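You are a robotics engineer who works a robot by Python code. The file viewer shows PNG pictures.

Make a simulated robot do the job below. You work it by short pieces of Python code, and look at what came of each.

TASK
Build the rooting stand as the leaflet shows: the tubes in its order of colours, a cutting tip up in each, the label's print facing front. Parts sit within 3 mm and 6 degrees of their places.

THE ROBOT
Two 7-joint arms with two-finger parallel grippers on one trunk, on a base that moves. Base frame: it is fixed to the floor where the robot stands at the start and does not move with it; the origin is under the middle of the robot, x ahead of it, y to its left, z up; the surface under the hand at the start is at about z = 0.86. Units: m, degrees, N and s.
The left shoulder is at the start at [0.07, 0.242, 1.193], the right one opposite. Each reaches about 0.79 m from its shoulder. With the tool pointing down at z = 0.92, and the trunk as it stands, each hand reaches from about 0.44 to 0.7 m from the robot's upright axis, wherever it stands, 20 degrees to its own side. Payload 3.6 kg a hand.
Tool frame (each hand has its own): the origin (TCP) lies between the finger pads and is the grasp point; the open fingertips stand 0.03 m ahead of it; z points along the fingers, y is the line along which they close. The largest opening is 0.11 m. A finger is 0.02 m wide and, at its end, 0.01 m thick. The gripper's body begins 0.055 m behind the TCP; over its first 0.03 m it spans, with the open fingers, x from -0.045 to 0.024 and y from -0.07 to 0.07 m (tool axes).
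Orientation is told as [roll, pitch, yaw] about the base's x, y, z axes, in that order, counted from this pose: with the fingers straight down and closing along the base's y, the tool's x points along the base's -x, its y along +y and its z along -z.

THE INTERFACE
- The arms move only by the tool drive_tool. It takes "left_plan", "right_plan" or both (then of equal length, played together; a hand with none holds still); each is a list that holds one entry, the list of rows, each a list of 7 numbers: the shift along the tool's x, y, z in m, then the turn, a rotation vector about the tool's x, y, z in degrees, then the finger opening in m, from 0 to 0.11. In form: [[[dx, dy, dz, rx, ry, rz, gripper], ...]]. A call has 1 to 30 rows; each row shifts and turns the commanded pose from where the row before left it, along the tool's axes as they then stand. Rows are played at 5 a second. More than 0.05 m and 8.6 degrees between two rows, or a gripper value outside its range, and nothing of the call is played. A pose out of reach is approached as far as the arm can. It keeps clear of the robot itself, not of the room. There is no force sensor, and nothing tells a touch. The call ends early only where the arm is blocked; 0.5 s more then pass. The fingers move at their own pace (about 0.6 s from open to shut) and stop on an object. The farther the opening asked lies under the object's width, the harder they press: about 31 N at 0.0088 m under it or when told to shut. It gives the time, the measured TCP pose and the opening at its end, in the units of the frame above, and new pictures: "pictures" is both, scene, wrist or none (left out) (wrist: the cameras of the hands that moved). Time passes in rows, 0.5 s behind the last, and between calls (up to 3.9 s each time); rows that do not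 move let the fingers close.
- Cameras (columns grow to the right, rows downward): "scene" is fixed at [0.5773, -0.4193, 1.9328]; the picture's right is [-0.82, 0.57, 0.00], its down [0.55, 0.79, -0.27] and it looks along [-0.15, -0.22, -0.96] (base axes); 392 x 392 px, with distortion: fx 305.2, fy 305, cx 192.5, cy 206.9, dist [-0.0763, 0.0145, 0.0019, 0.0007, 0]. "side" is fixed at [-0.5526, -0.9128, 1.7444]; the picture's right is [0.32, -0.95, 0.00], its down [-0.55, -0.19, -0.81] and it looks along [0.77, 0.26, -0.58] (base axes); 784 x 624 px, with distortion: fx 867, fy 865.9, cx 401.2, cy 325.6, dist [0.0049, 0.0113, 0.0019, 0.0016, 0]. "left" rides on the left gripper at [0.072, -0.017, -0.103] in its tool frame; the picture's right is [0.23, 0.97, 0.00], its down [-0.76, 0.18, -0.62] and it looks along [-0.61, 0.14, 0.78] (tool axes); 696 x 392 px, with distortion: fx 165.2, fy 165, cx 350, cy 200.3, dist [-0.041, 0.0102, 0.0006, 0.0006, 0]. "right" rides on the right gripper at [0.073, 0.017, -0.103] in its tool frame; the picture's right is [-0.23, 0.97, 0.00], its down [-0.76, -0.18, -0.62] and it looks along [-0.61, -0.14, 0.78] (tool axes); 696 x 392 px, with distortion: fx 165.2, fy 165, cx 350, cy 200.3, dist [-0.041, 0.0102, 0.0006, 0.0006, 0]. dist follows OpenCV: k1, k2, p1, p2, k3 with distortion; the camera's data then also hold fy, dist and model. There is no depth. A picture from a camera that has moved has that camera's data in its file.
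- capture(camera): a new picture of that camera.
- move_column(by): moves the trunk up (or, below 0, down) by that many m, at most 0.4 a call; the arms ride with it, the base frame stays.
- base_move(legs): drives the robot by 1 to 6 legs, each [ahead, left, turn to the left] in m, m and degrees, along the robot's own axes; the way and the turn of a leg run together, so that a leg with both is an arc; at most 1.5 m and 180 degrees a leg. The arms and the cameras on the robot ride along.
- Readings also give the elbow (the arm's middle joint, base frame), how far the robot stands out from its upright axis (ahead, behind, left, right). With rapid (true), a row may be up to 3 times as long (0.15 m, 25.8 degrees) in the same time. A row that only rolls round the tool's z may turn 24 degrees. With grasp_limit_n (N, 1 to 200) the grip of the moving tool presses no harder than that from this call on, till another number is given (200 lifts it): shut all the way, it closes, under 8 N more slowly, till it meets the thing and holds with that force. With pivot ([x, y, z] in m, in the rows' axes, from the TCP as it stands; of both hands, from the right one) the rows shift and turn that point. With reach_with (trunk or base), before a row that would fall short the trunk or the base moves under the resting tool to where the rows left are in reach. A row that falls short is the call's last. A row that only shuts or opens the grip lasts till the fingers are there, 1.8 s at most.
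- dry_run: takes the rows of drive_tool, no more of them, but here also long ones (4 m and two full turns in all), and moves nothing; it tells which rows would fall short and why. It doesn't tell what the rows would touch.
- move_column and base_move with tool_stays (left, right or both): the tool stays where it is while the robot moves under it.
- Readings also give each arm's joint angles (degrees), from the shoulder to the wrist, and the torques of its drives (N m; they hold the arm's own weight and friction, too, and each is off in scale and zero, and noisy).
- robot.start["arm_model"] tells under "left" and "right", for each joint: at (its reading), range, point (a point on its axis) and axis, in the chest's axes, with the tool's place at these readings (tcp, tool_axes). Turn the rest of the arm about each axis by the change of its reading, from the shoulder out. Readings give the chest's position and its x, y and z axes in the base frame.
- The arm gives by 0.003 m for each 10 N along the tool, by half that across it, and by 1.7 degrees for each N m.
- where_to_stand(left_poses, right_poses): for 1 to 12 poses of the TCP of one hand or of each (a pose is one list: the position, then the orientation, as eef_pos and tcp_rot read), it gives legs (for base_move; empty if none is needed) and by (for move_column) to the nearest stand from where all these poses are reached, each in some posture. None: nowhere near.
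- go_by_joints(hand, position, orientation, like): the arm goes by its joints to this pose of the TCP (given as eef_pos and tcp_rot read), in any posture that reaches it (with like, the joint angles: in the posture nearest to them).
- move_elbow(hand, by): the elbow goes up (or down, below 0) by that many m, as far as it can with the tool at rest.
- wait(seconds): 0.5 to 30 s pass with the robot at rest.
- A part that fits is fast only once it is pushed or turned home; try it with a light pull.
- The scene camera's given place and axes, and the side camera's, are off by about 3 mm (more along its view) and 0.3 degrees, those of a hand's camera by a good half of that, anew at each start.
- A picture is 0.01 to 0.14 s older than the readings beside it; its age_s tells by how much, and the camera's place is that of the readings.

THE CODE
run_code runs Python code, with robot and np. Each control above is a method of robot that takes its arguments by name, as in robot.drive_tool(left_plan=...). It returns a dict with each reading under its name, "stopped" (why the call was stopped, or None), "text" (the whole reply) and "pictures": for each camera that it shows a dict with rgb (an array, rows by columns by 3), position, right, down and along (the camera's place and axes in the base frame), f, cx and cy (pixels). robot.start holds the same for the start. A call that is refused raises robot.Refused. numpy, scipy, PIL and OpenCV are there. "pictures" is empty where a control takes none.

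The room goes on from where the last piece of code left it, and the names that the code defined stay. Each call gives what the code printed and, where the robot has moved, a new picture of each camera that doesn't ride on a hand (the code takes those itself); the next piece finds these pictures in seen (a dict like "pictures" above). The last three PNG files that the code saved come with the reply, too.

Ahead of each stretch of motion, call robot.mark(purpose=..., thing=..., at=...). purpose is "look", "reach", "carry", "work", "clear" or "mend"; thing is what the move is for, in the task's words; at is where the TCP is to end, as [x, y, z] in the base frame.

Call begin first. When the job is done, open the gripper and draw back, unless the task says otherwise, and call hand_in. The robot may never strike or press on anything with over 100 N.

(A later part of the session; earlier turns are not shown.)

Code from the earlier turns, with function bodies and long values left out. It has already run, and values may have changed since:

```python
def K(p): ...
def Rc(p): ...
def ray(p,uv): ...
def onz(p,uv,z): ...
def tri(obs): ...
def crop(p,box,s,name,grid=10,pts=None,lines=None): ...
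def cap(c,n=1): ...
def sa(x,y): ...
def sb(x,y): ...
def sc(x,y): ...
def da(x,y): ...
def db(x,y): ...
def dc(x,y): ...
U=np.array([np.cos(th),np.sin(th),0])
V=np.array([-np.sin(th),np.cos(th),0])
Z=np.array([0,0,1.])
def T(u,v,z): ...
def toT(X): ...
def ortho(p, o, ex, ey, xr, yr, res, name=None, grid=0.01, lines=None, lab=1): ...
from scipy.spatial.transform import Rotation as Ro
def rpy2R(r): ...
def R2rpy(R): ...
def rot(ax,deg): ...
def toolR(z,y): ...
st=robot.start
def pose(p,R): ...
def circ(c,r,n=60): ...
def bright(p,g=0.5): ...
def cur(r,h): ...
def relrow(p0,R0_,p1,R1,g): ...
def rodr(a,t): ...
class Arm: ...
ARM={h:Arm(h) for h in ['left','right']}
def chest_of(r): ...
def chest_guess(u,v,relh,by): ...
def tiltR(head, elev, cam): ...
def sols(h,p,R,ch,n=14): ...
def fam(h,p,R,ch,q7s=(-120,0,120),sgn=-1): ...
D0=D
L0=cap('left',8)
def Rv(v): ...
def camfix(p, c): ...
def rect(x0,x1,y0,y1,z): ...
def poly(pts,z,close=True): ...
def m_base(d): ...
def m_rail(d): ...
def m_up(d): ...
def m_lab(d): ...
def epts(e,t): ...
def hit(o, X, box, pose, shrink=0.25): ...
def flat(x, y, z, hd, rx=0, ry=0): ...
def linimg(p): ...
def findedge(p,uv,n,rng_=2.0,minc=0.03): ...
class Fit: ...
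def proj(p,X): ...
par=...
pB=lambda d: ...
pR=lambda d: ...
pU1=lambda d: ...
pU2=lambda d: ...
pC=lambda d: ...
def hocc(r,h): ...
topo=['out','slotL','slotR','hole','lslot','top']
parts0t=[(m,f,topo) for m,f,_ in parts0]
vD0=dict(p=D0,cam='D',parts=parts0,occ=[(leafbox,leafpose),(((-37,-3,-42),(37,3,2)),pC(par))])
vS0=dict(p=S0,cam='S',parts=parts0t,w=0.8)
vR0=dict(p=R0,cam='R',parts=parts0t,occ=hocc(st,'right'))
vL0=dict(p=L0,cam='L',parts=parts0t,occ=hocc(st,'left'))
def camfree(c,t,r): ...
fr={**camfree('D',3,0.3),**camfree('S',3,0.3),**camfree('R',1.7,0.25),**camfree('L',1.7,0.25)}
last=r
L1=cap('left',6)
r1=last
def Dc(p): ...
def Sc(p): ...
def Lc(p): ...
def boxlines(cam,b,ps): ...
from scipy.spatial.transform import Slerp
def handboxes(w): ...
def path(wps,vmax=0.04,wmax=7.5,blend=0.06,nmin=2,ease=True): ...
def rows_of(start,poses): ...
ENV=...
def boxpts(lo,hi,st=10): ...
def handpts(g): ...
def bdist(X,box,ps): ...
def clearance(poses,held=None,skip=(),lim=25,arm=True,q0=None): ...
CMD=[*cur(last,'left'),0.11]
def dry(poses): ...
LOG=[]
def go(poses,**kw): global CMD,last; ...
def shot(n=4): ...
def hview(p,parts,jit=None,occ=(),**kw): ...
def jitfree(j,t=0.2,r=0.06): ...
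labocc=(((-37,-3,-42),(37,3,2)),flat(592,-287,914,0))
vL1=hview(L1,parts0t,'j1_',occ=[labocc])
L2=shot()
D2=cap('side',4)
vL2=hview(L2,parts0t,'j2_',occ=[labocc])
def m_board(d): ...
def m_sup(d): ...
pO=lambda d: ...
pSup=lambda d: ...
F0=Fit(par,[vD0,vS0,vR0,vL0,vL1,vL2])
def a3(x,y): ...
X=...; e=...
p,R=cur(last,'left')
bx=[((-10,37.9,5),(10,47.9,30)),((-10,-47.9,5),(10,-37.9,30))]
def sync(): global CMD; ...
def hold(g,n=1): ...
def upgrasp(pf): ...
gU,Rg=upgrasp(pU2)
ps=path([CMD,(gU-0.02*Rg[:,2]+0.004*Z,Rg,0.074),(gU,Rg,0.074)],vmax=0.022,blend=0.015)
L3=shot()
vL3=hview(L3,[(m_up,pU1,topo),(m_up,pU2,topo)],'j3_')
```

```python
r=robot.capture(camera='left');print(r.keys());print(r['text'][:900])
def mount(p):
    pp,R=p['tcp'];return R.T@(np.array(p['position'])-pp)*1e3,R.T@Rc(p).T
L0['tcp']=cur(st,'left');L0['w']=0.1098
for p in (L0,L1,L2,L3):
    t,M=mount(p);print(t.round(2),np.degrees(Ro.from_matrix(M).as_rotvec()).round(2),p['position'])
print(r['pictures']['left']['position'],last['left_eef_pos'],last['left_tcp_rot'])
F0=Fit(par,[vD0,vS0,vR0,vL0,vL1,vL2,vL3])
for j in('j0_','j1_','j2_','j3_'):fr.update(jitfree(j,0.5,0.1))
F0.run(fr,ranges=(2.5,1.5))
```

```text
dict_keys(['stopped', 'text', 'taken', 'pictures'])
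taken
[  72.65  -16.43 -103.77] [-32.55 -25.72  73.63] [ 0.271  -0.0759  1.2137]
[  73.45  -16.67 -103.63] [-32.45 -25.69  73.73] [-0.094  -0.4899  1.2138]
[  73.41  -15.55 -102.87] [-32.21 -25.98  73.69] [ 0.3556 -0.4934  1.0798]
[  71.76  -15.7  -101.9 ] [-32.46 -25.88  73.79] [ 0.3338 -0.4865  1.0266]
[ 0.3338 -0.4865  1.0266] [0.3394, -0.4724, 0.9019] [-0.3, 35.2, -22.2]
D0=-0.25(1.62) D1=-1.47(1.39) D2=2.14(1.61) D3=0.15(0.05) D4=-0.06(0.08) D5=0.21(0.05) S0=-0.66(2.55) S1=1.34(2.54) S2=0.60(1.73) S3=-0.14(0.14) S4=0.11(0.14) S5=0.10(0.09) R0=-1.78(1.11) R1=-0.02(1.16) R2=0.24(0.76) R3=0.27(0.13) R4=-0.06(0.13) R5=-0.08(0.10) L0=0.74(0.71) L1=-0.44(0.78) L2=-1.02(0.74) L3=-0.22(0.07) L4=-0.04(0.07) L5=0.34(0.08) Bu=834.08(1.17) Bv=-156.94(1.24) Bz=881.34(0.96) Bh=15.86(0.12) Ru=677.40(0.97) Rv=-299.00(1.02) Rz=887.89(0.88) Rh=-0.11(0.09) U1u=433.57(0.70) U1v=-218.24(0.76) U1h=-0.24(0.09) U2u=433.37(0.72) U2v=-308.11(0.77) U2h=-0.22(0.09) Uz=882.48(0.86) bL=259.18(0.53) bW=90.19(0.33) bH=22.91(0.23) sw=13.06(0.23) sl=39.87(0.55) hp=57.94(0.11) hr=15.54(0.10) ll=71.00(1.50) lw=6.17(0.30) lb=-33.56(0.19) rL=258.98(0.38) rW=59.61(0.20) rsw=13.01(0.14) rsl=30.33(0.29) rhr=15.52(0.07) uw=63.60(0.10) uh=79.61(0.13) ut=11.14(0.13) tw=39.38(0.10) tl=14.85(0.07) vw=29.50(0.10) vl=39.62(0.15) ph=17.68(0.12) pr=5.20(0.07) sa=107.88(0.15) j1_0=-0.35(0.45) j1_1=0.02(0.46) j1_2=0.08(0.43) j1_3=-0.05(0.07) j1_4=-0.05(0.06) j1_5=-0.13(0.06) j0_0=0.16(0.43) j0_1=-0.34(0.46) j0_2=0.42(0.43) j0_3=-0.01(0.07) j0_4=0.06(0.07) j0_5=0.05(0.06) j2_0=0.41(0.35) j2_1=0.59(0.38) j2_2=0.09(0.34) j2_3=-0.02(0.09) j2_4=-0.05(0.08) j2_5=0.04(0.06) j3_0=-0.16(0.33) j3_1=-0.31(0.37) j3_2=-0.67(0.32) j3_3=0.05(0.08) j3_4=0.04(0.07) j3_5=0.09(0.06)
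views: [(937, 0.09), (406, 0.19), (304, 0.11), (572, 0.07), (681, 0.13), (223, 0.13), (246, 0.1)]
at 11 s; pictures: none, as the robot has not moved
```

```python
Ms=[mount(p) for p in (L0,L1,L2,L3)]
tM=np.array([72.4,-16.6,-103.1])
MM=Ro.from_matrix([m[1] for m in Ms]).mean().as_matrix();print(MM.T)
def tcp_from_cam(p):
    R=Rc(p).T@MM.T;return np.array(p['position'])-R@tM*1e-3,R
def rel(a,b): return (a[1].T@(b[0]-a[0])*1e3).round(2),np.degrees(Ro.from_matrix(a[1].T@b[1]).as_rotvec()).round(2)
print('cmd',rel(L2['tcp'],(gU,Rg)))
print('read',rel(L2['tcp'],L3['tcp']))
print('cam',rel(tcp_from_cam(L2),tcp_from_cam(L3)))
def vis(v):
    c=np.array([par[v['jit']+str(i)] for i in range(6)]);return tcp_from_cam(camfix(v['p'],c))
print('vis',rel(vis(vL2),vis(vL3)))
for p,r in ((L0,st),(L1,r1),(L2,LOG[0][0]),(L3,LOG[1][0])):
    ch=chest_of(r);pp,RR,_,_=ARM['left'].fk(np.radians(r['left_joint angles']));f=(ch[0]+ch[1]@pp,ch[1]@RR)
    print('fk->read',rel(f,p['tcp']),'fk->cam',rel(f,tcp_from_cam(p)))
print(toT(tcp_from_cam(L2)[0]),toT(tcp_from_cam(L3)[0]),toT(vis(vL3)[0]))
```

```text
[[ 0.2278  0.9737  0.0014]
 [-0.7618  0.1791 -0.6226]
 [-0.6064  0.1407  0.7826]]
cmd (array([-11.29,  -1.09,  55.97]), array([0.09, 0.1 , 0.3 ]))
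read (array([-9.62, -2.94, 56.19]), array([0.43, 0.3 , 0.25]))
cam (array([-11.39,  -2.46,  57.03]), array([0.18, 0.24, 0.28]))
vis (array([-10.17,  -3.09,  57.08]), array([0.1 , 0.33, 0.26]))
fk->read (array([-0.93, -0.49,  1.46]), array([0.01, 0.04, 0.1 ])) fk->cam (array([-0.68,  0.04,  0.73]), array([-0.11,  0.03, -0.01]))
fk->read (array([-1.21, -1.43,  0.89]), array([ 0.02, -0.05,  0.09])) fk->cam (array([-0.03, -1.31,  0.42]), array([-0.07,  0.02,  0.06]))
fk->read (array([ 0.29, -1.41,  1.6 ]), array([-0.28, -0.03,  0.02])) fk->cam (array([ 1.3 , -0.83,  1.91]), array([-0.05, -0.02,  0.07]))
fk->read (array([ 0.81, -1.31,  0.81]), array([ 0.04,  0.02, -0.12])) fk->cam (array([ 0.05, -0.49,  1.94]), array([ 0.02, -0.04, -0.04]))
[ 0.5149 -0.3076  0.9538] [ 0.4916 -0.31    0.9005] [ 0.4912 -0.3103  0.9012]
at 11 s; pictures: none, as the robot has not moved
```

```python
ps=[(CMD[0]+0.002*V-0.0005*Z,CMD[1],0.066),(CMD[0]+0.002*V-0.0005*Z,CMD[1],0.05),(CMD[0]+0.002*V-0.0005*Z,CMD[1],0.05)]
go(ps)
L4=shot()
def inhand(pre):
    # pose of a held part, given in the camera-derived tool frame of the picture
    def mk(p):
        def f(d):
            tp,tR=p['ctcp'];return tp+tR@np.array([d[pre+'x'],d[pre+'y'],d[pre+'z']])*1e-3,tR@Rv(np.radians([d[pre+'a'],d[pre+'b'],d[pre+'c']]))@HR[pre]
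        return f
    return mk
HR={}
def sethand(pre,pose,tcp):
    t=tcp[1].T@(pose[0]-tcp[0])*1e3;HR[pre]=tcp[1].T@pose[1];par.update({pre+'x':t[0],pre+'y':t[1],pre+'z':t[2],pre+'a':0.,pre+'b':0.,pre+'c':0.})
def handfree(pre,t=3,r=2): return {**{pre+k:(None,t) for k in 'xyz'},**{pre+k:(None,r) for k in 'abc'}}
for p in (L0,L1,L2,L3,L4):p['ctcp']=tcp_from_cam(p)
crop(L4,(200,60,520,260),4,'a.png')
```

```text
t=11.8 stopped: None | tcpT [ 492.6 -308.2  901.2] err [-0.5 -1.2  0.6] [-0.16  0.2   0.19] w 0.063 q [91.9, 86.7, -110.3, 112.5, 140.8, -84.2, 98.9] tq [4.65, 1.17, 7.86, 1.51, 0.54, 0.08, 0.01] el [ 0.57 -0.05  1.18] chest z 1.1971
at 12 s; pictures: scene, side, a.png
```

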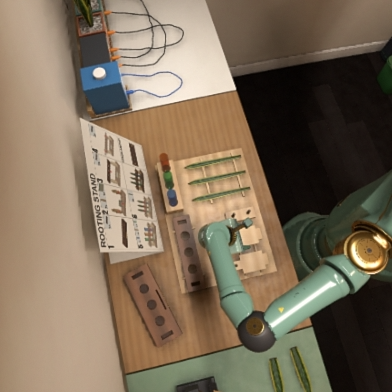

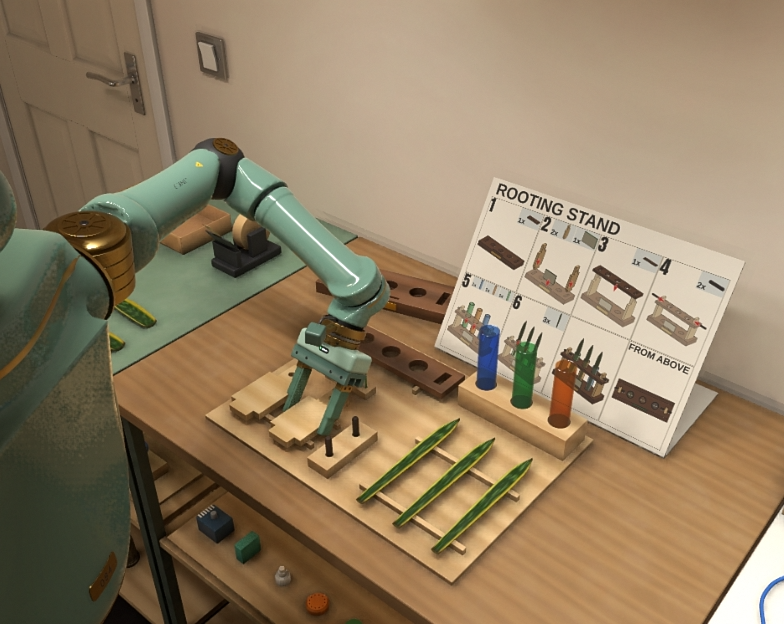

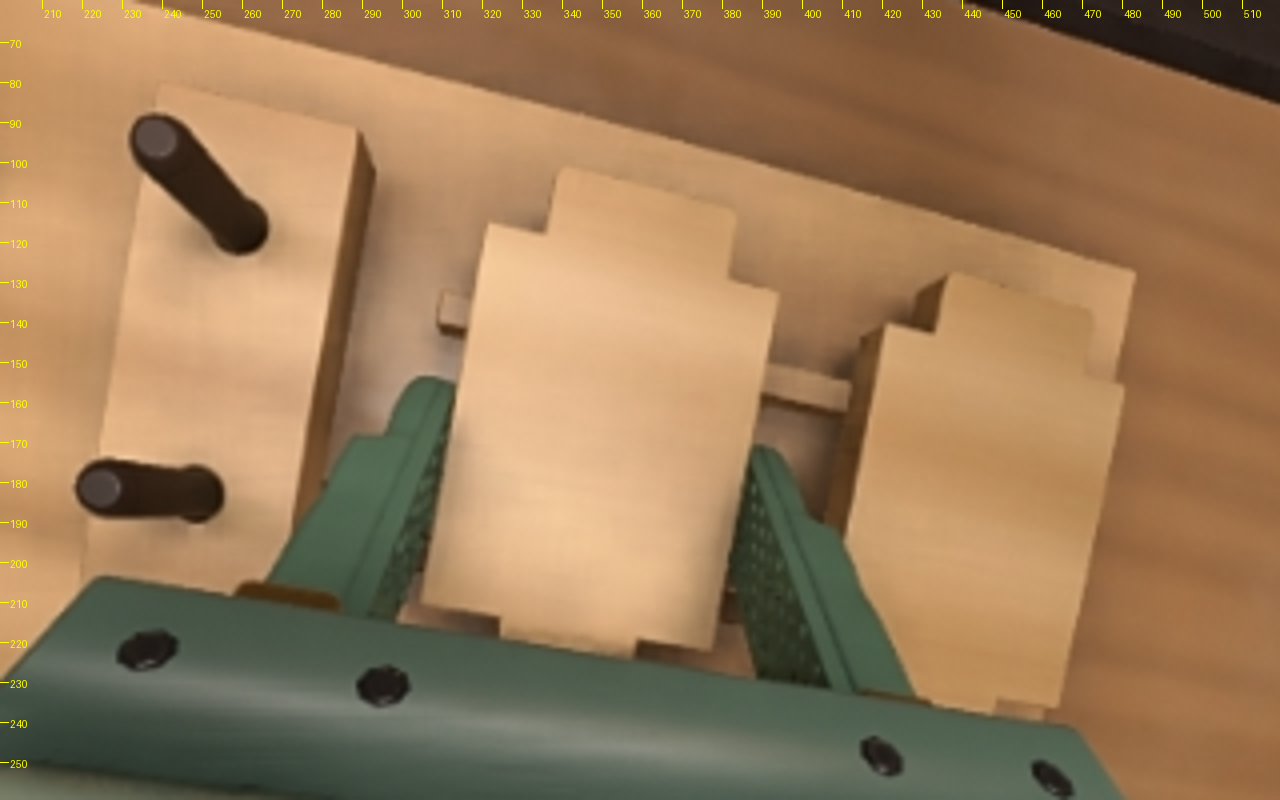

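```python
def vtcp(p,jit,d): return tcp_from_cam(camfix(p,[d.get(jit+str(i),0.) for i in range(6)]))
def inhand(pre,p,jit):
    def f(d):
        tp,tR=vtcp(p,jit,d);return tp+tR@np.array([d[pre+'x'],d[pre+'y'],d[pre+'z']])*1e-3,tR@Rv(np.radians([d[pre+'a'],d[pre+'b'],d[pre+'c']]))@HR[pre]
    return f
def held(pre,d=None):
    d=d or par;return np.array([d[pre+'x'],d[pre+'y'],d[pre+'z']])*1e-3,Rv(np.radians([d[pre+'a'],d[pre+'b'],d[pre+'c']]))@HR[pre]
def tcp_for(pre,pose):
    t,Rh=held(pre);R=pose[1]@Rh.T;return pose[0]-R@t,R
sethand('H2',pU2(par),L4['ctcp'])
fH2=inhand('H2',L4,'j4_')
vL4=hview(L4,[(m_up,pU1,topo),(m_up,fH2,topo)],'j4_')
JT,JR=0.55,0.08
for j in('j0_','j1_','j2_','j3_','j4_'):fr.update(jitfree(j,JT,JR))
fr.update(handfree('H2'))
def flatcon(f,d,z,sz=0.15,sa=0.15):
    p,R=f(d);return [(p[2]*1e3-z)/sz,np.degrees(R[0,2])/sa,np.degrees(R[1,2])/sa]
def centred(pre,d,ax=0,sy=0.3,sa=0.25,pt=(0,48,0)):
    t,Rh=held(pre,d);c=t*1e3+Rh@np.array(pt,float);return [c[1]/sy,np.degrees(Rh[0,ax])/sa,np.degrees(Rh[2,ax])/sa]
EX=[lambda d:flatcon(fH2,d,d['Uz']),lambda d:centred('H2',d)]
extra=lambda d:sum([list(e(d)) for e in EX],[])
VIEWS=[vD0,vS0,vR0,vL0,vL1,vL2,vL3,vL4]
F0=Fit(par,VIEWS);F0.run(fr,ranges=(2,1.5),extra=extra)
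def upslot(side,h=0.0,d=None):
    # pose of an upright standing in the slot (side +1 right, -1 left), h above its seat; its lying top face looks to the left
    p,R=pB(d or par);n=-R[:,0]
    return p+R@np.array([side*(d or par)['sa']*1e-3,0,h]),np.stack([np.cross(Z,n),Z,n],1)
def heldpts(pre,m):
    t,Rh=held(pre);return np.concatenate([boxpts(*b) for b in m(par)[2]])@Rh.T+t*1e3
pT,RT=tcp_for('H2',upslot(+1,0.045));print(toT(pT),R2rpy(RT),toT(RT.T))
sync();g=0.05
sl=Slerp([0,1],Ro.from_matrix([CMD[1],RT]))
ps=path([CMD,(CMD[0]+0.05*Z+0.005*U,sl(0.04).as_matrix(),g),(T(0.63,-0.24,1.04),sl(0.55).as_matrix(),g),(pT+0.03*Z-0.04*U,sl(0.95).as_matrix(),g),(pT,RT,g)],blend=0.05)
clearance(ps,held=heldpts('H2',m_up),lim=40);dry(ps)
```

```text
D0=-0.15(1.55) D1=-1.74(1.29) D2=2.37(1.50) D3=0.15(0.05) D4=-0.08(0.06) D5=0.19(0.05) S0=-0.62(2.55) S1=1.43(2.53) S2=0.42(1.71) S3=-0.15(0.14) S4=0.11(0.14) S5=0.07(0.08) R0=-1.54(1.04) R1=0.05(1.15) R2=0.10(0.73) R3=0.26(0.13) R4=-0.02(0.11) R5=-0.09(0.10) L0=1.10(0.33) L1=-0.26(0.73) L2=-1.28(0.71) L3=-0.21(0.06) L4=-0.04(0.05) L5=0.33(0.06) Bu=833.88(1.15) Bv=-156.32(0.67) Bz=881.61(0.89) Bh=15.88(0.11) Ru=677.29(0.94) Rv=-298.45(0.51) Rz=888.13(0.81) Rh=-0.09(0.08) U1u=433.45(0.68) U1v=-217.83(0.38) U1h=-0.19(0.07) U2u=433.30(0.69) U2v=-307.69(0.38) U2h=-0.20(0.07) Uz=882.72(0.79) bL=259.06(0.52) bW=90.20(0.33) bH=22.90(0.23) sw=13.06(0.23) sl=39.87(0.55) hp=57.94(0.11) hr=15.54(0.10) ll=71.00(1.50) lw=6.17(0.30) lb=-33.55(0.19) rL=258.97(0.38) rW=59.58(0.20) rsw=13.01(0.14) rsl=30.32(0.29) rhr=15.51(0.07) uw=63.59(0.09) uh=79.60(0.12) ut=11.15(0.13) tw=39.33(0.09) tl=14.86(0.07) vw=29.50(0.09) vl=39.61(0.15) ph=17.68(0.12) pr=5.20(0.07) sa=107.88(0.15) j1_0=-0.50(0.45) j1_1=-0.16(0.48) j1_2=0.14(0.44) j1_3=-0.05(0.06) j1_4=-0.03(0.05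) j1_5=-0.14(0.05) j0_0=0.20(0.43) j0_1=-0.37(0.49) j0_2=0.55(0.45) j0_3=-0.01(0.06) j0_4=0.07(0.05) j0_5=0.03(0.05) j2_0=0.49(0.34) j2_1=0.53(0.36) j2_2=0.21(0.32) j2_3=-0.01(0.07) j2_4=-0.04(0.07) j2_5=0.03(0.05) j3_0=-0.01(0.31) j3_1=-0.48(0.34) j3_2=-0.60(0.30) j3_3=0.03(0.07) j3_4=0.03(0.06) j3_5=0.06(0.05) j4_0=-0.27(0.32) j4_1=0.38(0.35) j4_2=-0.46(0.32) j4_3=0.02(0.07) j4_4=-0.04(0.06) j4_5=0.05(0.07) H2x=37.06(0.69) H2y=-0.10(0.28) H2z=48.34(0.75) H2a=0.09(0.12) H2b=-0.04(0.15) H2c=-0.11(0.10)
views: [(940, 0.09), (405, 0.19), (305, 0.11), (571, 0.07), (682, 0.13), (224, 0.13), (246, 0.1), (210, 0.1)]
[ 0.8585 -0.2426  0.9848] [  0.045  -54.8159 -96.1852] [[-0.157   0.5544 -0.8173]
 [ 0.962   0.2731  0.0005]
 [ 0.2235 -0.7862 -0.5762]]
rows 18 near: {('body', 'label'): (35.2, 0), ('fing', 'table'): (27.6, 0), ('fing', 'tray'): (21.6, 0), ('fing', 'pegs'): (33.5, 0), ('fing', 'pblock'): (24.6, 0), ('held', 'table'): (33.2, 0), ('held', 'tray'): (27.2, 0), ('held', 'pblock'): (28.9, 0), ('held', 'label'): (27.1, 1)}
 min margin 0, max err 0.0233, end q [ 129.   96. -137.   58.  164.  -57.  -65.]
dry: every row is in reach
at 12 s; pictures: scene, side
```

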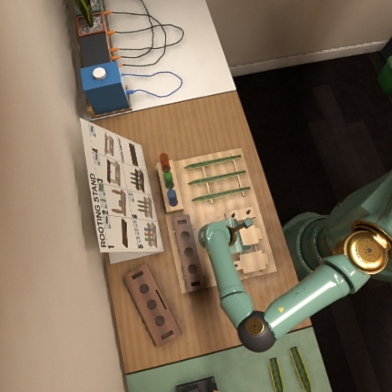

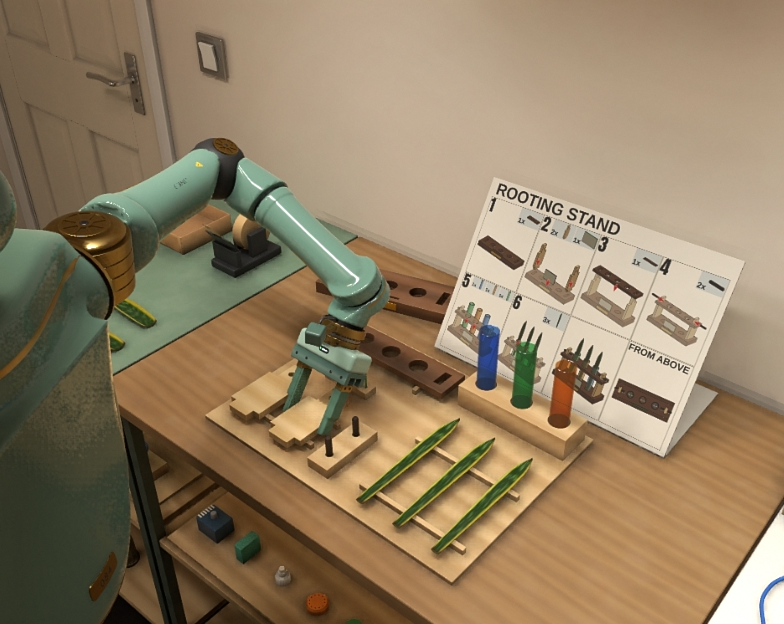

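```python
def nullfam(p,R,q,steps=70,ds=0.07):
    A=ARM['left'];ch=chest_of(last);pc=ch[1].T@(p-ch[0]);Rc_=ch[1].T@R
    q,e=A.ik(pc,Rc_,np.radians(q),it=60);out=[]
    for sgn in(-1,1):
        qq=q.copy();prev=None;o=[]
        for k in range(steps):
            pp,RR,pts,axs=A.fk(qq);n=np.linalg.svd(A.jac(pp,pts,axs))[2][-1]
            if prev is None:n=n*np.sign(n[2])*sgn
            elif n@prev<0:n=-n
            prev=n;q2,e=A.ik(pc,Rc_,qq+ds*n,it=10)
            if e>5e-4 or A.margin(q2).min()<0.5:break
            qq=q2;o.append(qq)
        out=o[::-1]+[q] if sgn<0 else out+o
    return [(np.degrees(x),toT(ch[0]+ch[1]@A.fk(x)[2][3]),A.margin(x).min()) for x in out]
def showfam(p,R,q,every=5):
    for x,el,m in nullfam(p,R,q)[::every]:print(x.round().astype(int),el.round(3),round(m))
showfam(pT,RT,[30,48,45,52,98,-101,-40])
print('mid');i=9;showfam(ps[i][0],ps[i][1],[30,70,0,80,120,-90,30])
print('start');showfam(ps[0][0],ps[0][1],last['left_joint angles'])
```

```text
[  24   51   49   58  102 -106  -31] [ 0.534 -0.094  1.028] 56
mid
[ -28   59   63  118  127 -122   65] [0.487 0.04  1.075] 26
start
[  94   88 -109  114  142  -87  101] [ 0.567 -0.04   1.182] 22
at 12 s; pictures: none, as the robot has not moved
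```

```python
def chest_of(r):
    u,_,vt=np.linalg.svd(np.array(r['chest axes']).T);return np.array(r['chest position']),u@vt
showfam(pT,RT,[30,48,45,52,98,-101,-40])
print('mid');i=9;showfam(ps[i][0],ps[i][1],[30,70,0,80,120,-90,30])
print('start');showfam(ps[0][0],ps[0][1],last['left_joint angles'])
clearance(ps)
```

```text
[-40  83  35  58 163 -58 -62] [ 0.548 -0.006  1.161] 1
[-25  79  29  58 153 -62 -56] [ 0.545 -0.005  1.142] 11
[-13  74  28  58 141 -68 -49] [ 0.54  -0.008  1.116] 23
[ -3  68  32  58 130 -76 -43] [ 0.536 -0.019  1.087] 34
[  7  61  37  58 119 -86 -37] [ 0.534 -0.039  1.06 ] 45
[ 16  55  43  58 109 -97 -33] [ 0.533 -0.067  1.039] 55
[  26   50   51   58  100 -108  -31] [ 0.535 -0.101  1.026] 56
[  36   45   59   58   90 -119  -30] [ 0.539 -0.137  1.024] 45
[  46   41   68   58   79 -128  -31] [ 0.545 -0.173  1.032] 36
[  56   39   76   58   67 -135  -35] [ 0.552 -0.203  1.051] 29
[  66   38   84   58   52 -137  -42] [ 0.559 -0.225  1.074] 27
[  74   38   91   58   38 -135  -50] [ 0.565 -0.237  1.099] 29
[  81   38   98   58   23 -132  -58] [ 0.57  -0.243  1.124] 32
[  88   39  104   59    8 -127  -67] [ 0.575 -0.244  1.148] 37
[  95   41  110   59   -6 -120  -75] [ 0.579 -0.24   1.172] 37
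[ 102   43  116   59  -21 -113  -83] [ 0.582 -0.231  1.195] 31
[ 109   46  122   59  -35 -105  -89] [ 0.584 -0.216  1.216] 25
[116  49 128  59 -50 -97 -95] [ 0.585 -0.197  1.235] 19
[123  53 133  59 -64 -89 -99] [ 0.585 -0.174  1.249] 14
[ 131   57  139   59  -79  -80 -101] [ 0.584 -0.148  1.258] 8
mid
[  -2   49   54  118  146 -162   91] [ 0.489 -0.023  1.008] 2
[  -8   52   55  118  137 -148   81] [ 0.489 -0.005  1.022] 16
[ -17   55   58  118  131 -135   72] [0.488 0.018 1.045] 26
[ -28   59   63  118  127 -122   65] [0.487 0.04  1.075] 26
[ -42   62   69  118  125 -110   59] [0.486 0.058 1.107] 24
[ -56   64   78  118  124 -100   54] [0.485 0.069 1.14 ] 10
start
[ 130   87 -146  114  142  -85   99] [ 0.569 -0.044  1.192] 1
[ 116   87 -132  114  142  -86  100] [ 0.568 -0.042  1.187] 15
[ 102   88 -117  114  141  -87  101] [ 0.567 -0.041  1.184] 23
[  88   88 -103  114  141  -87  101] [ 0.567 -0.04   1.181] 23
[ 74  88 -89 114 141 -88 102] [ 0.566 -0.039  1.179] 23
[ 60  88 -74 114 141 -89 102] [ 0.566 -0.038  1.177] 23
[ 46  88 -60 114 141 -89 103] [ 0.565 -0.037  1.174] 23
[ 32  87 -46 114 141 -90 104] [ 0.564 -0.036  1.171] 23
[ 19  86 -31 114 141 -92 105] [ 0.563 -0.034  1.165] 23
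[  6  84 -17 114 140 -95 107] [ 0.56  -0.031  1.152] 24
[  -1   77   -4  114  140 -104  114] [ 0.551 -0.026  1.12 ] 24
[  -2   68    3  114  141 -118  123] [ 0.535 -0.025  1.077] 23
[   0   60    7  114  145 -132  133] [ 0.518 -0.032  1.039] 19
[   2   53   11  114  151 -146  144] [ 0.503 -0.043  1.011] 13
[   3   49   13  114  159 -159  155] [ 0.491 -0.053  0.992] 5
rows 18 near: {('fing', 'tray'): (21.6, 0), ('fing', 'pblock'): (24.6, 0)}
 min margin 0, max err 0.0233, end q [ 129.   96. -137.   58.  164.  -57.  -65.]
at 12 s; pictures: none, as the robot has not moved
```

```python
def ikq(p,R,q):
    A=ARM['left'];ch=chest_of(last);qq,e=A.ik(ch[1].T@(p-ch[0]),ch[1].T@R,np.radians(q),it=80);return np.degrees(qq),e
def fkq(q):
    ch=chest_of(last);p,R,pts,_=ARM['left'].fk(np.radians(q));return ch[0]+ch[1]@p,ch[1]@R,ch[0]+pts@ch[1].T
def jclear(q0,q1,g,held=None,lim=40,n=25,skip=(),show=True):
    res={};tr=[]
    for i,s in enumerate(np.linspace(0,1,n)):
        p,R,pts=fkq(np.array(q0)+(np.array(q1)-np.array(q0))*s);tr.append(toT(p))
        H={k:p+X@R.T*1e-3 for k,X in handpts(g).items()};rad={'fore':55,'upper':60}
        if held is not None:H['held']=p+held@R.T*1e-3
        H['fore']=np.linspace(pts[3],pts[5],8);H['upper']=np.linspace(pts[1],pts[3],6)
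        for k,X in H.items():
            for nm,(b,ps_) in ENV.items():
                if nm in skip:continue
                d=bdist(X,b,ps_).min()-rad.get(k,0)
                if d<lim and d<res.get((k,nm),(1e9,))[0]:res[(k,nm)]=(round(float(d),1),i)
    if show:print('near',res);print(np.array(tr)[::4].round(3))
    return res
ENV['base']=(m_base(par)[2][0],pB(par))
ENV['tray']=(((170,393,850),(650,738,866.5)),flat(0,0,0,0))
pl=CMD[0]+0.085*Z+0.03*U+0.005*V;Rl=sl(0.08).as_matrix()
q0,e0=ikq(pl,Rl,last['left_joint angles']);q1,e1=ikq(pT,RT,[14,56,42,58,111,-95,-34]);print(q0,e0,q1,e1)
jclear(q0,q1,0.064,heldpts('H2',m_up),lim=60)
```

```text
[ 102.1935   92.9991 -102.2173  115.9439  147.6891 -102.8768  106.9375] 9.419583205730101e-07 [ 14.6356  56.5334  42.1011  58.5248 110.8949 -94.5974 -34.0426] 0.0001484349550220984
near {('fing', 'pegs'): (55.2, 0), ('held', 'label'): (54.2, 0), ('fing', 'label'): (55.1, 2), ('fing', 'tubes'): (46.5, 10), ('held', 'tubes'): (29.7, 14), ('fing', 'leaf'): (-1.9, 21), ('held', 'leaf'): (-2.0, 21), ('body', 'leaf'): (17.4, 20), ('held', 'base'): (30.2, 24), ('body', 'wall'): (56.6, 24), ('held', 'table'): (51.8, 24)}
[[ 0.523 -0.303  0.986]
 [ 0.587 -0.361  1.024]
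 [ 0.639 -0.411  1.064]
 [ 0.692 -0.435  1.093]
 [ 0.754 -0.419  1.094]
 [ 0.817 -0.355  1.058]
 [ 0.858 -0.243  0.985]]
at 12 s; pictures: none, as the robot has not moved
```

```python
for via in [T(0.76,-0.12,1.04),T(0.72,-0.12,1.03),T(0.78,-0.08,1.03)]:
  for pl in [CMD[0]+0.085*Z+0.03*U+0.005*V,CMD[0]+0.08*Z+0.06*U+0.08*V]:
    q0,e0=ikq(pl,Rl,last['left_joint angles']);fm=nullfam(via,RT,[0,60,45,70,115,-95,-34]);fm=[f for f in fm if f[1][2]>1.04 and f[0][2]<70];q1=max(fm,key=lambda f:f[2])[0]
    print(toT(via),toT(pl),q0.round(),q1.round());jclear(q0,q1,0.064,heldpts('H2',m_up),lim=70)
```

```text
Traceback (most recent call last):
  File "code30", line 4, in <module>
    q0,e0=ikq(pl,Rl,last['left_joint angles']);fm=nullfam(via,RT,[0,60,45,70,115,-95,-34]);fm=[f for f in fm if f[1][2]>1.04 and f[0][2]<70];q1=max(fm,key=lambda f:f[2])[0]
                                                                                                                                                ~~~^^^^^^^^^^^^^^^^^^^^^^
ValueError: max() iterable argument is empty
at 12 s; pictures: none, as the robot has not moved
```

```python
for via in [T(0.76,-0.12,1.04),T(0.8,-0.14,1.03),T(0.82,-0.12,1.02)]:
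  print(toT(via));showfam(via,RT,[0,55,65,75,115,-110,-34],every=7)
```

```text
[ 0.76 -0.12  1.04]
[-63  54  79  85 147 -75 -43] [0.438 0.104 1.137] 3
[-44  51  78  85 137 -88 -32] [0.441 0.085 1.085] 22
[ -26   49   78   85  130 -105  -21] [0.451 0.05  1.038] 34
[  -8   46   79   85  127 -124  -11] [0.467 0.004 1.006] 37
[   7   44   81   85  129 -145    1] [ 0.486 -0.042  0.992] 19
[ 0.8  -0.14  1.03]
[-64  63  75  75 152 -71 -49] [0.477 0.079 1.151] 2
[-45  60  71  75 140 -82 -39] [0.476 0.067 1.106] 21
[-25  56  70  75 130 -97 -29] [0.48  0.04  1.062] 34
[  -7   52   71   75  123 -114  -21] [ 0.491 -0.001  1.028] 41
[  11   49   74   75  118 -133  -12] [ 0.506 -0.051  1.01 ] 31
[  26   46   77   75  118 -154   -2] [ 0.522 -0.097  1.009] 10
[ 0.82 -0.12  1.02]
[-65  67  72  65 159 -75 -56] [0.492 0.066 1.158] 1
[-45  64  69  65 145 -84 -46] [0.49  0.058 1.118] 19
[-26  60  68  65 133 -97 -37] [0.493 0.036 1.078] 31
[  -7   56   70   65  123 -112  -28] [0.502 0.001 1.046] 41
[  11   53   74   65  116 -130  -20] [ 0.516 -0.043  1.028] 34
[  27   50   79   65  110 -150  -12] [ 0.534 -0.09   1.029] 14
at 12 s; pictures: none, as the robot has not moved
```

```python
for via,qq in [(T(0.80,-0.14,1.03),[-15,54,70,75,126,-106,-25]),(T(0.82,-0.17,1.02),[-5,57,60,65,122,-104,-30])]:
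  for pl in [CMD[0]+0.085*Z+0.03*U+0.005*V,CMD[0]+0.08*Z+0.06*U+0.08*V]:
    q0,e0=ikq(pl,Rl,last['left_joint angles']);q1,e1=ikq(via,RT,qq)
    print(toT(via),toT(pl),q0.round(),q1.round());jclear(q0,q1,0.064,heldpts('H2',m_up),lim=70)
```

```text
[ 0.8  -0.14  1.03] [ 0.5226 -0.3032  0.9862] [ 102.   93. -102.  116.  148. -103.  107.] [ -15.   54.   70.   75.  126. -106.  -25.]
near {('fing', 'pegs'): (55.2, 0), ('held', 'pegs'): (63.3, 1), ('held', 'label'): (54.2, 0), ('fing', 'label'): (61.1, 2), ('held', 'tubes'): (42.8, 14), ('fing', 'tubes'): (38.7, 12), ('fing', 'leaf'): (49.3, 21), ('held', 'leaf'): (49.2, 21)}
[[ 0.523 -0.303  0.986]
 [ 0.565 -0.359  1.022]
 [ 0.594 -0.408  1.055]
 [ 0.633 -0.426  1.077]
 [ 0.693 -0.396  1.078]
 [ 0.76  -0.301  1.056]
 [ 0.8   -0.14   1.03 ]]
[ 0.8  -0.14  1.03] [ 0.5526 -0.2282  0.9812] [ 101.  105. -101.  114.  150. -111.   99.] [ -15.   54.   70.   75.  126. -106.  -25.]
near {('fing', 'label'): (58.6, 0), ('held', 'label'): (48.5, 0), ('fing', 'leaf'): (52.2, 21), ('held', 'leaf'): (50.1, 20)}
[[ 0.553 -0.228  0.981]
 [ 0.607 -0.286  1.027]
 [ 0.635 -0.35   1.064]
 [ 0.66  -0.389  1.087]
 [ 0.705 -0.377  1.088]
 [ 0.763 -0.296  1.064]
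 [ 0.8   -0.14   1.03 ]]
[ 0.82 -0.17  1.02] [ 0.5226 -0.3032  0.9862] [ 102.   93. -102.  116.  148. -103.  107.] [  -7.   56.   62.   71.  121. -103.  -27.]
near {('fing', 'pegs'): (55.2, 0), ('held', 'pegs'): (62.9, 1), ('held', 'label'): (54.2, 0), ('fing', 'label'): (59.2, 2), ('held', 'tubes'): (40.6, 13), ('fing', 'tubes'): (40.9, 11), ('body', 'leaf'): (60.7, 19), ('fing', 'leaf'): (26.1, 21), ('held', 'leaf'): (24.6, 21), ('held', 'base'): (65.4, 24)}
[[ 0.523 -0.303  0.986]
 [ 0.572 -0.359  1.023]
 [ 0.608 -0.407  1.058]
 [ 0.651 -0.427  1.082]
 [ 0.711 -0.402  1.084]
 [ 0.777 -0.317  1.059]
 [ 0.82  -0.17   1.02 ]]
[ 0.82 -0.17  1.02] [ 0.5526 -0.2282  0.9812] [ 101.  105. -101.  114.  150. -111.   99.] [  -7.   56.   62.   71.  121. -103.  -27.]
near {('fing', 'label'): (57.9, 1), ('held', 'label'): (48.5, 0), ('body', 'leaf'): (66.6, 19), ('fing', 'leaf'): (29.8, 21), ('held', 'leaf'): (29.1, 21), ('held', 'base'): (65.4, 24)}
[[ 0.553 -0.228  0.981]
 [ 0.613 -0.284  1.027]
 [ 0.648 -0.347  1.066]
 [ 0.678 -0.387  1.092]
 [ 0.723 -0.38   1.094]
 [ 0.78  -0.31   1.067]
 [ 0.82  -0.17   1.02 ]]
at 12 s; pictures: none, as the robot has not moved
```

```python
via=T(0.80,-0.14,1.02);q1,e1=ikq(via,RT,[-10,53,70,75,124,-110,-23])
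for pm,f in [(T(0.62,-0.22,1.03),0.45),(T(0.66,-0.2,1.03),0.6),(T(0.60,-0.22,1.02),0.35)]:
    ps=path([CMD,(CMD[0]+0.05*Z+0.005*U,sl(0.04).as_matrix(),g),(pm,sl(f).as_matrix(),g)],blend=0.05)
    q0=clearance(ps,held=heldpts('H2',m_up),lim=28);dry(ps)
    jclear(q0,q1,0.064,heldpts('H2',m_up),lim=80)
```

```text
rows 9 near: {('fing', 'table'): (27.8, 0), ('fing', 'tray'): (21.3, 0), ('fing', 'pblock'): (24.6, 0), ('held', 'tray'): (26.9, 0), ('held', 'label'): (26.7, 1)}
 min margin 22, max err 0.0000, end q [ 88. 116. -80. 118. 132. -91.  57.]
dry: every row is in reach
near {('held', 'label'): (65.9, 0), ('fing', 'leaf'): (52.1, 20), ('held', 'leaf'): (43.4, 20), ('held', 'base'): (65.3, 24)}
[[ 0.62  -0.22   1.03 ]
 [ 0.663 -0.284  1.089]
 [ 0.68  -0.349  1.129]
 [ 0.699 -0.382  1.148]
 [ 0.736 -0.365  1.136]
 [ 0.782 -0.285  1.089]
 [ 0.8   -0.14   1.02 ]]
rows 12 near: {('fing', 'table'): (26.6, 0), ('fing', 'tray'): (20.1, 0), ('fing', 'pblock'): (24.5, 0), ('held', 'tray'): (25.8, 0), ('held', 'label'): (26.2, 1)}
 min margin 22, max err 0.0000, end q [ 93. 121. -86. 115. 126. -79.  32.]
dry: every row is in reach
near {('held', 'label'): (67.8, 0), ('held', 'rail'): (65.1, 0), ('fing', 'leaf'): (49.0, 20), ('held', 'leaf'): (38.5, 20), ('held', 'base'): (65.3, 24)}
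[[ 0.66  -0.2    1.03 ]
 [ 0.701 -0.264  1.103]
 [ 0.712 -0.337  1.148]
 [ 0.72  -0.379  1.165]
 [ 0.748 -0.367  1.149]
 [ 0.787 -0.288  1.096]
 [ 0.8   -0.14   1.02 ]]
rows 8 near: {('fing', 'table'): (26.5, 0), ('fing', 'tray'): (20.0, 0), ('fing', 'pblock'): (24.5, 0), ('held', 'tray'): (25.7, 0), ('held', 'label'): (26.3, 1)}
 min margin 22, max err 0.0000, end q [ 84. 113. -79. 118. 137. -96.  68.]
dry: every row is in reach
near {('held', 'label'): (70.8, 1), ('fing', 'leaf'): (52.7, 20), ('held', 'leaf'): (45.3, 20), ('held', 'base'): (65.3, 24)}
[[ 0.6   -0.22   1.02 ]
 [ 0.645 -0.286  1.072]
 [ 0.667 -0.35   1.111]
 [ 0.69  -0.382  1.132]
 [ 0.73  -0.364  1.125]
 [ 0.778 -0.284  1.083]
 [ 0.8   -0.14   1.02 ]]
at 12 s; pictures: scene, side
```

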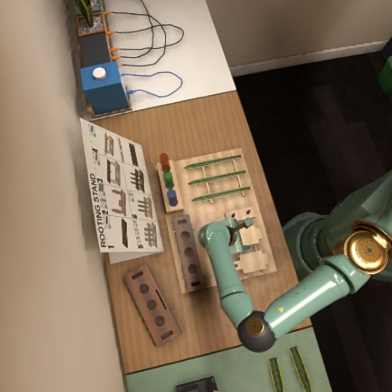

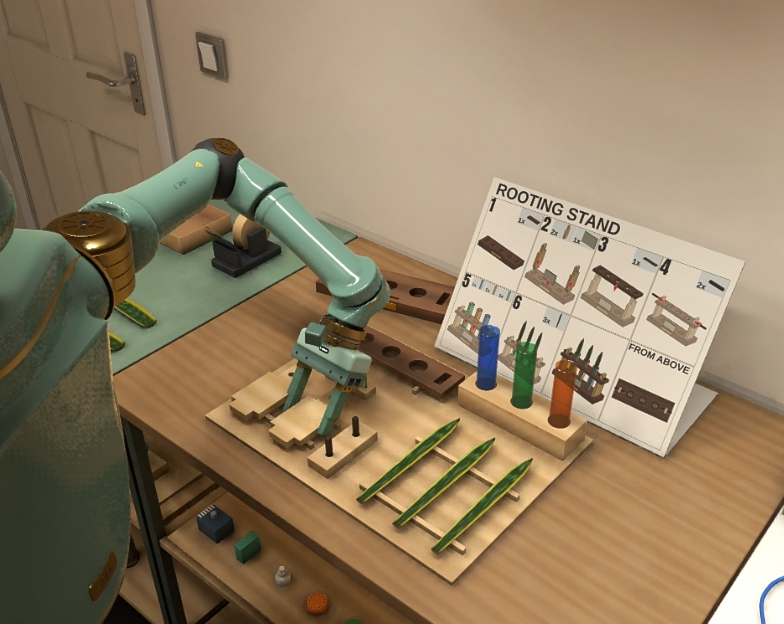

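```python
pl=CMD[0]+0.10*Z+0.04*U+0.035*V
ps=path([CMD,(CMD[0]+0.04*Z+0.003*U,sl(0.02).as_matrix(),g),(pl,sl(0.1).as_matrix(),g)],blend=0.03,vmax=0.035)
robot.mark(purpose='carry',thing='first upright',at=list(tcp_for('H2',upslot(+1,0))[0]))
go(ps)
res=jclear(last['left_joint angles'],q1,0.064,heldpts('H2',m_up),lim=70)
def goj(p,R,like):
    global last,CMD
    r=robot.go_by_joints(hand='left',position=[float(x) for x in p],orientation=[float(x) for x in R2rpy(R)],like=[float(x) for x in like]);last=r;CMD=[p,R,CMD[2]];LOG.append((r,CMD))
    pp,RR=cur(r,'left');print('t=%.1f'%r['time_s'],r['stopped'],'err',(toT(pp-p)*1e3).round(1),toT(np.degrees(Ro.from_matrix(RR@R.T).as_rotvec())).round(2),'w',r['left_width'],'q',r['left_joint angles'],'el',toT(r['left_elbow']).round(2),'chest z',r['chest position'][2])
if min(v[0] for v in res.values())>30 and last['left_width']>0.06:
    goj(via,RT,q1)
def shot(n=4):
    p=cap('left',n);p['tcp']=cur(last,'left');p['w']=last['left_width'];p['ctcp']=tcp_from_cam(p);return p
L5=shot();D5=cap('side',4)
vL5=hview(L5,[(m_base,pB,topo),(m_up,inhand('H2',L5,'j5_'),topo),(m_rail,pR,topo)],'j5_');fr.update(jitfree('j5_',JT,JR))
Fit(par,[vL5]).draw(0,(100,0,696,280),2.3,'a.png')
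```

```text
t=13.2 stopped: None | tcpT [ 529.8 -273.3 1000.4] err [-2.9 -0.1 -0.8] [-0.13 -0.03  0.2 ] w 0.0502 q [100.8, 99.4, -96.7, 118.3, 150.4, -109.0, 106.6] tq [2.91, -1.54, 8.45, 0.85, 0.62, 0.09, 0.0] el [0.54 0.01 1.19] chest z 1.1926
near {('held', 'label'): (67.6, 0), ('fing', 'label'): (69.5, 1), ('fing', 'tubes'): (67.4, 11), ('held', 'tubes'): (61.0, 14), ('fing', 'leaf'): (48.1, 21), ('held', 'leaf'): (46.9, 20), ('held', 'base'): (60.1, 24)}
[[ 0.53  -0.274  1.   ]
 [ 0.58  -0.33   1.041]
 [ 0.611 -0.385  1.078]
 [ 0.647 -0.411  1.101]
 [ 0.702 -0.388  1.098]
 [ 0.765 -0.299  1.064]
 [ 0.8   -0.141  1.015]]
at 13 s; pictures: scene, side, a.png
```

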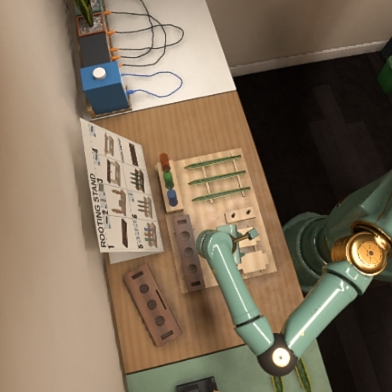

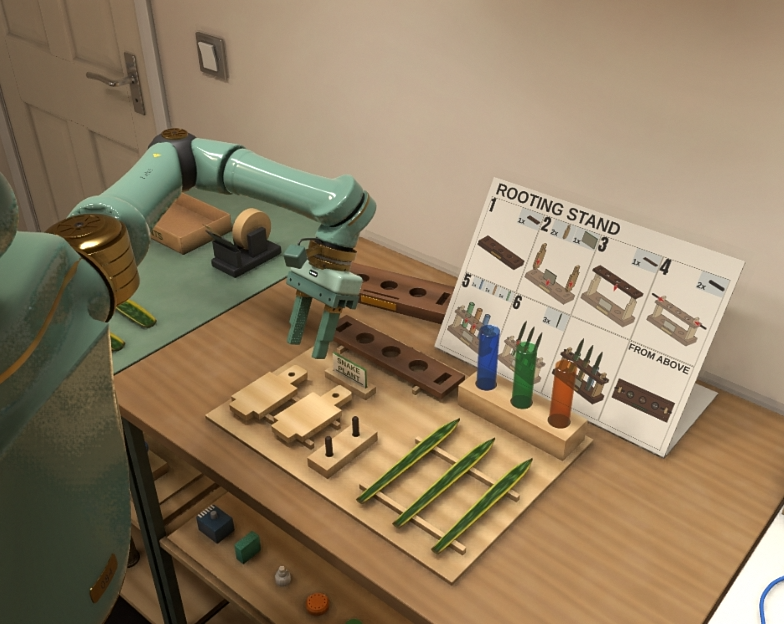

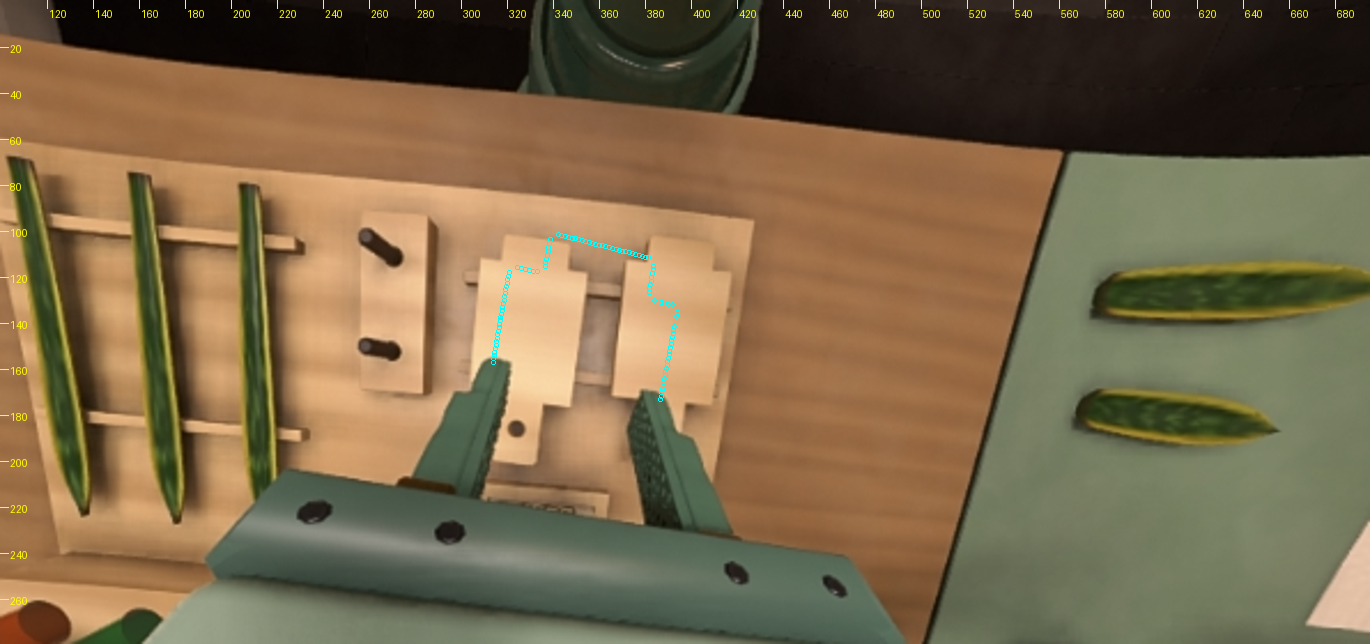

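```python
par.update(U3u=par['U2u'],U3v=par['U2v'],U3h=par['U2h'],U3z=par['Uz'],U3a=0.,U3b=0.)
pU3=lambda d:flat(d['U3u'],d['U3v'],d['U3z'],d['U3h'],d['U3a'],d['U3b'])
vL5=hview(L5,[(m_up,pU1,topo),(m_up,pU3,topo)],'j5_')
vD5=dict(p=D5,cam='D',parts=[(m_up,pU1,None),(m_up,pU3,None)])
ortho(Lc(L5),[0,0,0.8885],-V,U,(0.16,0.43),(0.38,0.58),0.0002,'a.png')
ortho(Dc(D5),[0,0,0.8885],-V,U,(0.16,0.43),(0.38,0.58),0.0002,'b.png')
crop(seen['side'],(240,330,400,470),8,'c.png')
print(LOG[-1][0]['text'])
```

```text
time_s: 13.2
left_eef_pos: [0.3888, -0.4519, 1.0004]
left_tcp_rot: [-6.3, 27.1, -30.9]
left_width: 0.0502
left_joint angles: [100.8, 99.4, -96.7, 118.3, 150.4, -109.0, 106.6]
left_joint torques: [2.91, -1.54, 8.45, 0.85, 0.62, 0.09, 0.0]
left_elbow: [0.506, -0.1929, 1.1859]
right_eef_pos: [-0.4756, -0.5946, 1.2118]
right_tcp_rot: [-0.3, -0.1, -82.9]
right_width: 0.1102
right_joint angles: [26.1, 130.2, -9.6, 107.8, 164.3, -108.3, 42.4]
right_joint torques: [2.53, 11.42, 5.65, -2.37, -0.18, 0.04, -0.08]
right_elbow: [-0.5297, -0.3091, 1.3898]
left joints allow a turn about the tool's z of: [300.0, -70.0]
trunk travel left (down, up): [-0.309, 0.454]
robot x, y, heading: [-0.0528, -0.2128, -82.8]
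stands out: [0.392, 0.325, 0.614, 0.553]
chest position: [-0.0456, -0.2638, 1.1926]
chest axes: [[0.1242, -0.9822, -0.1412], [0.9921, 0.1254, 0.0], [0.0177, -0.1401, 0.99]]
at 13 s; pictures: a.png, b.png, c.png
```

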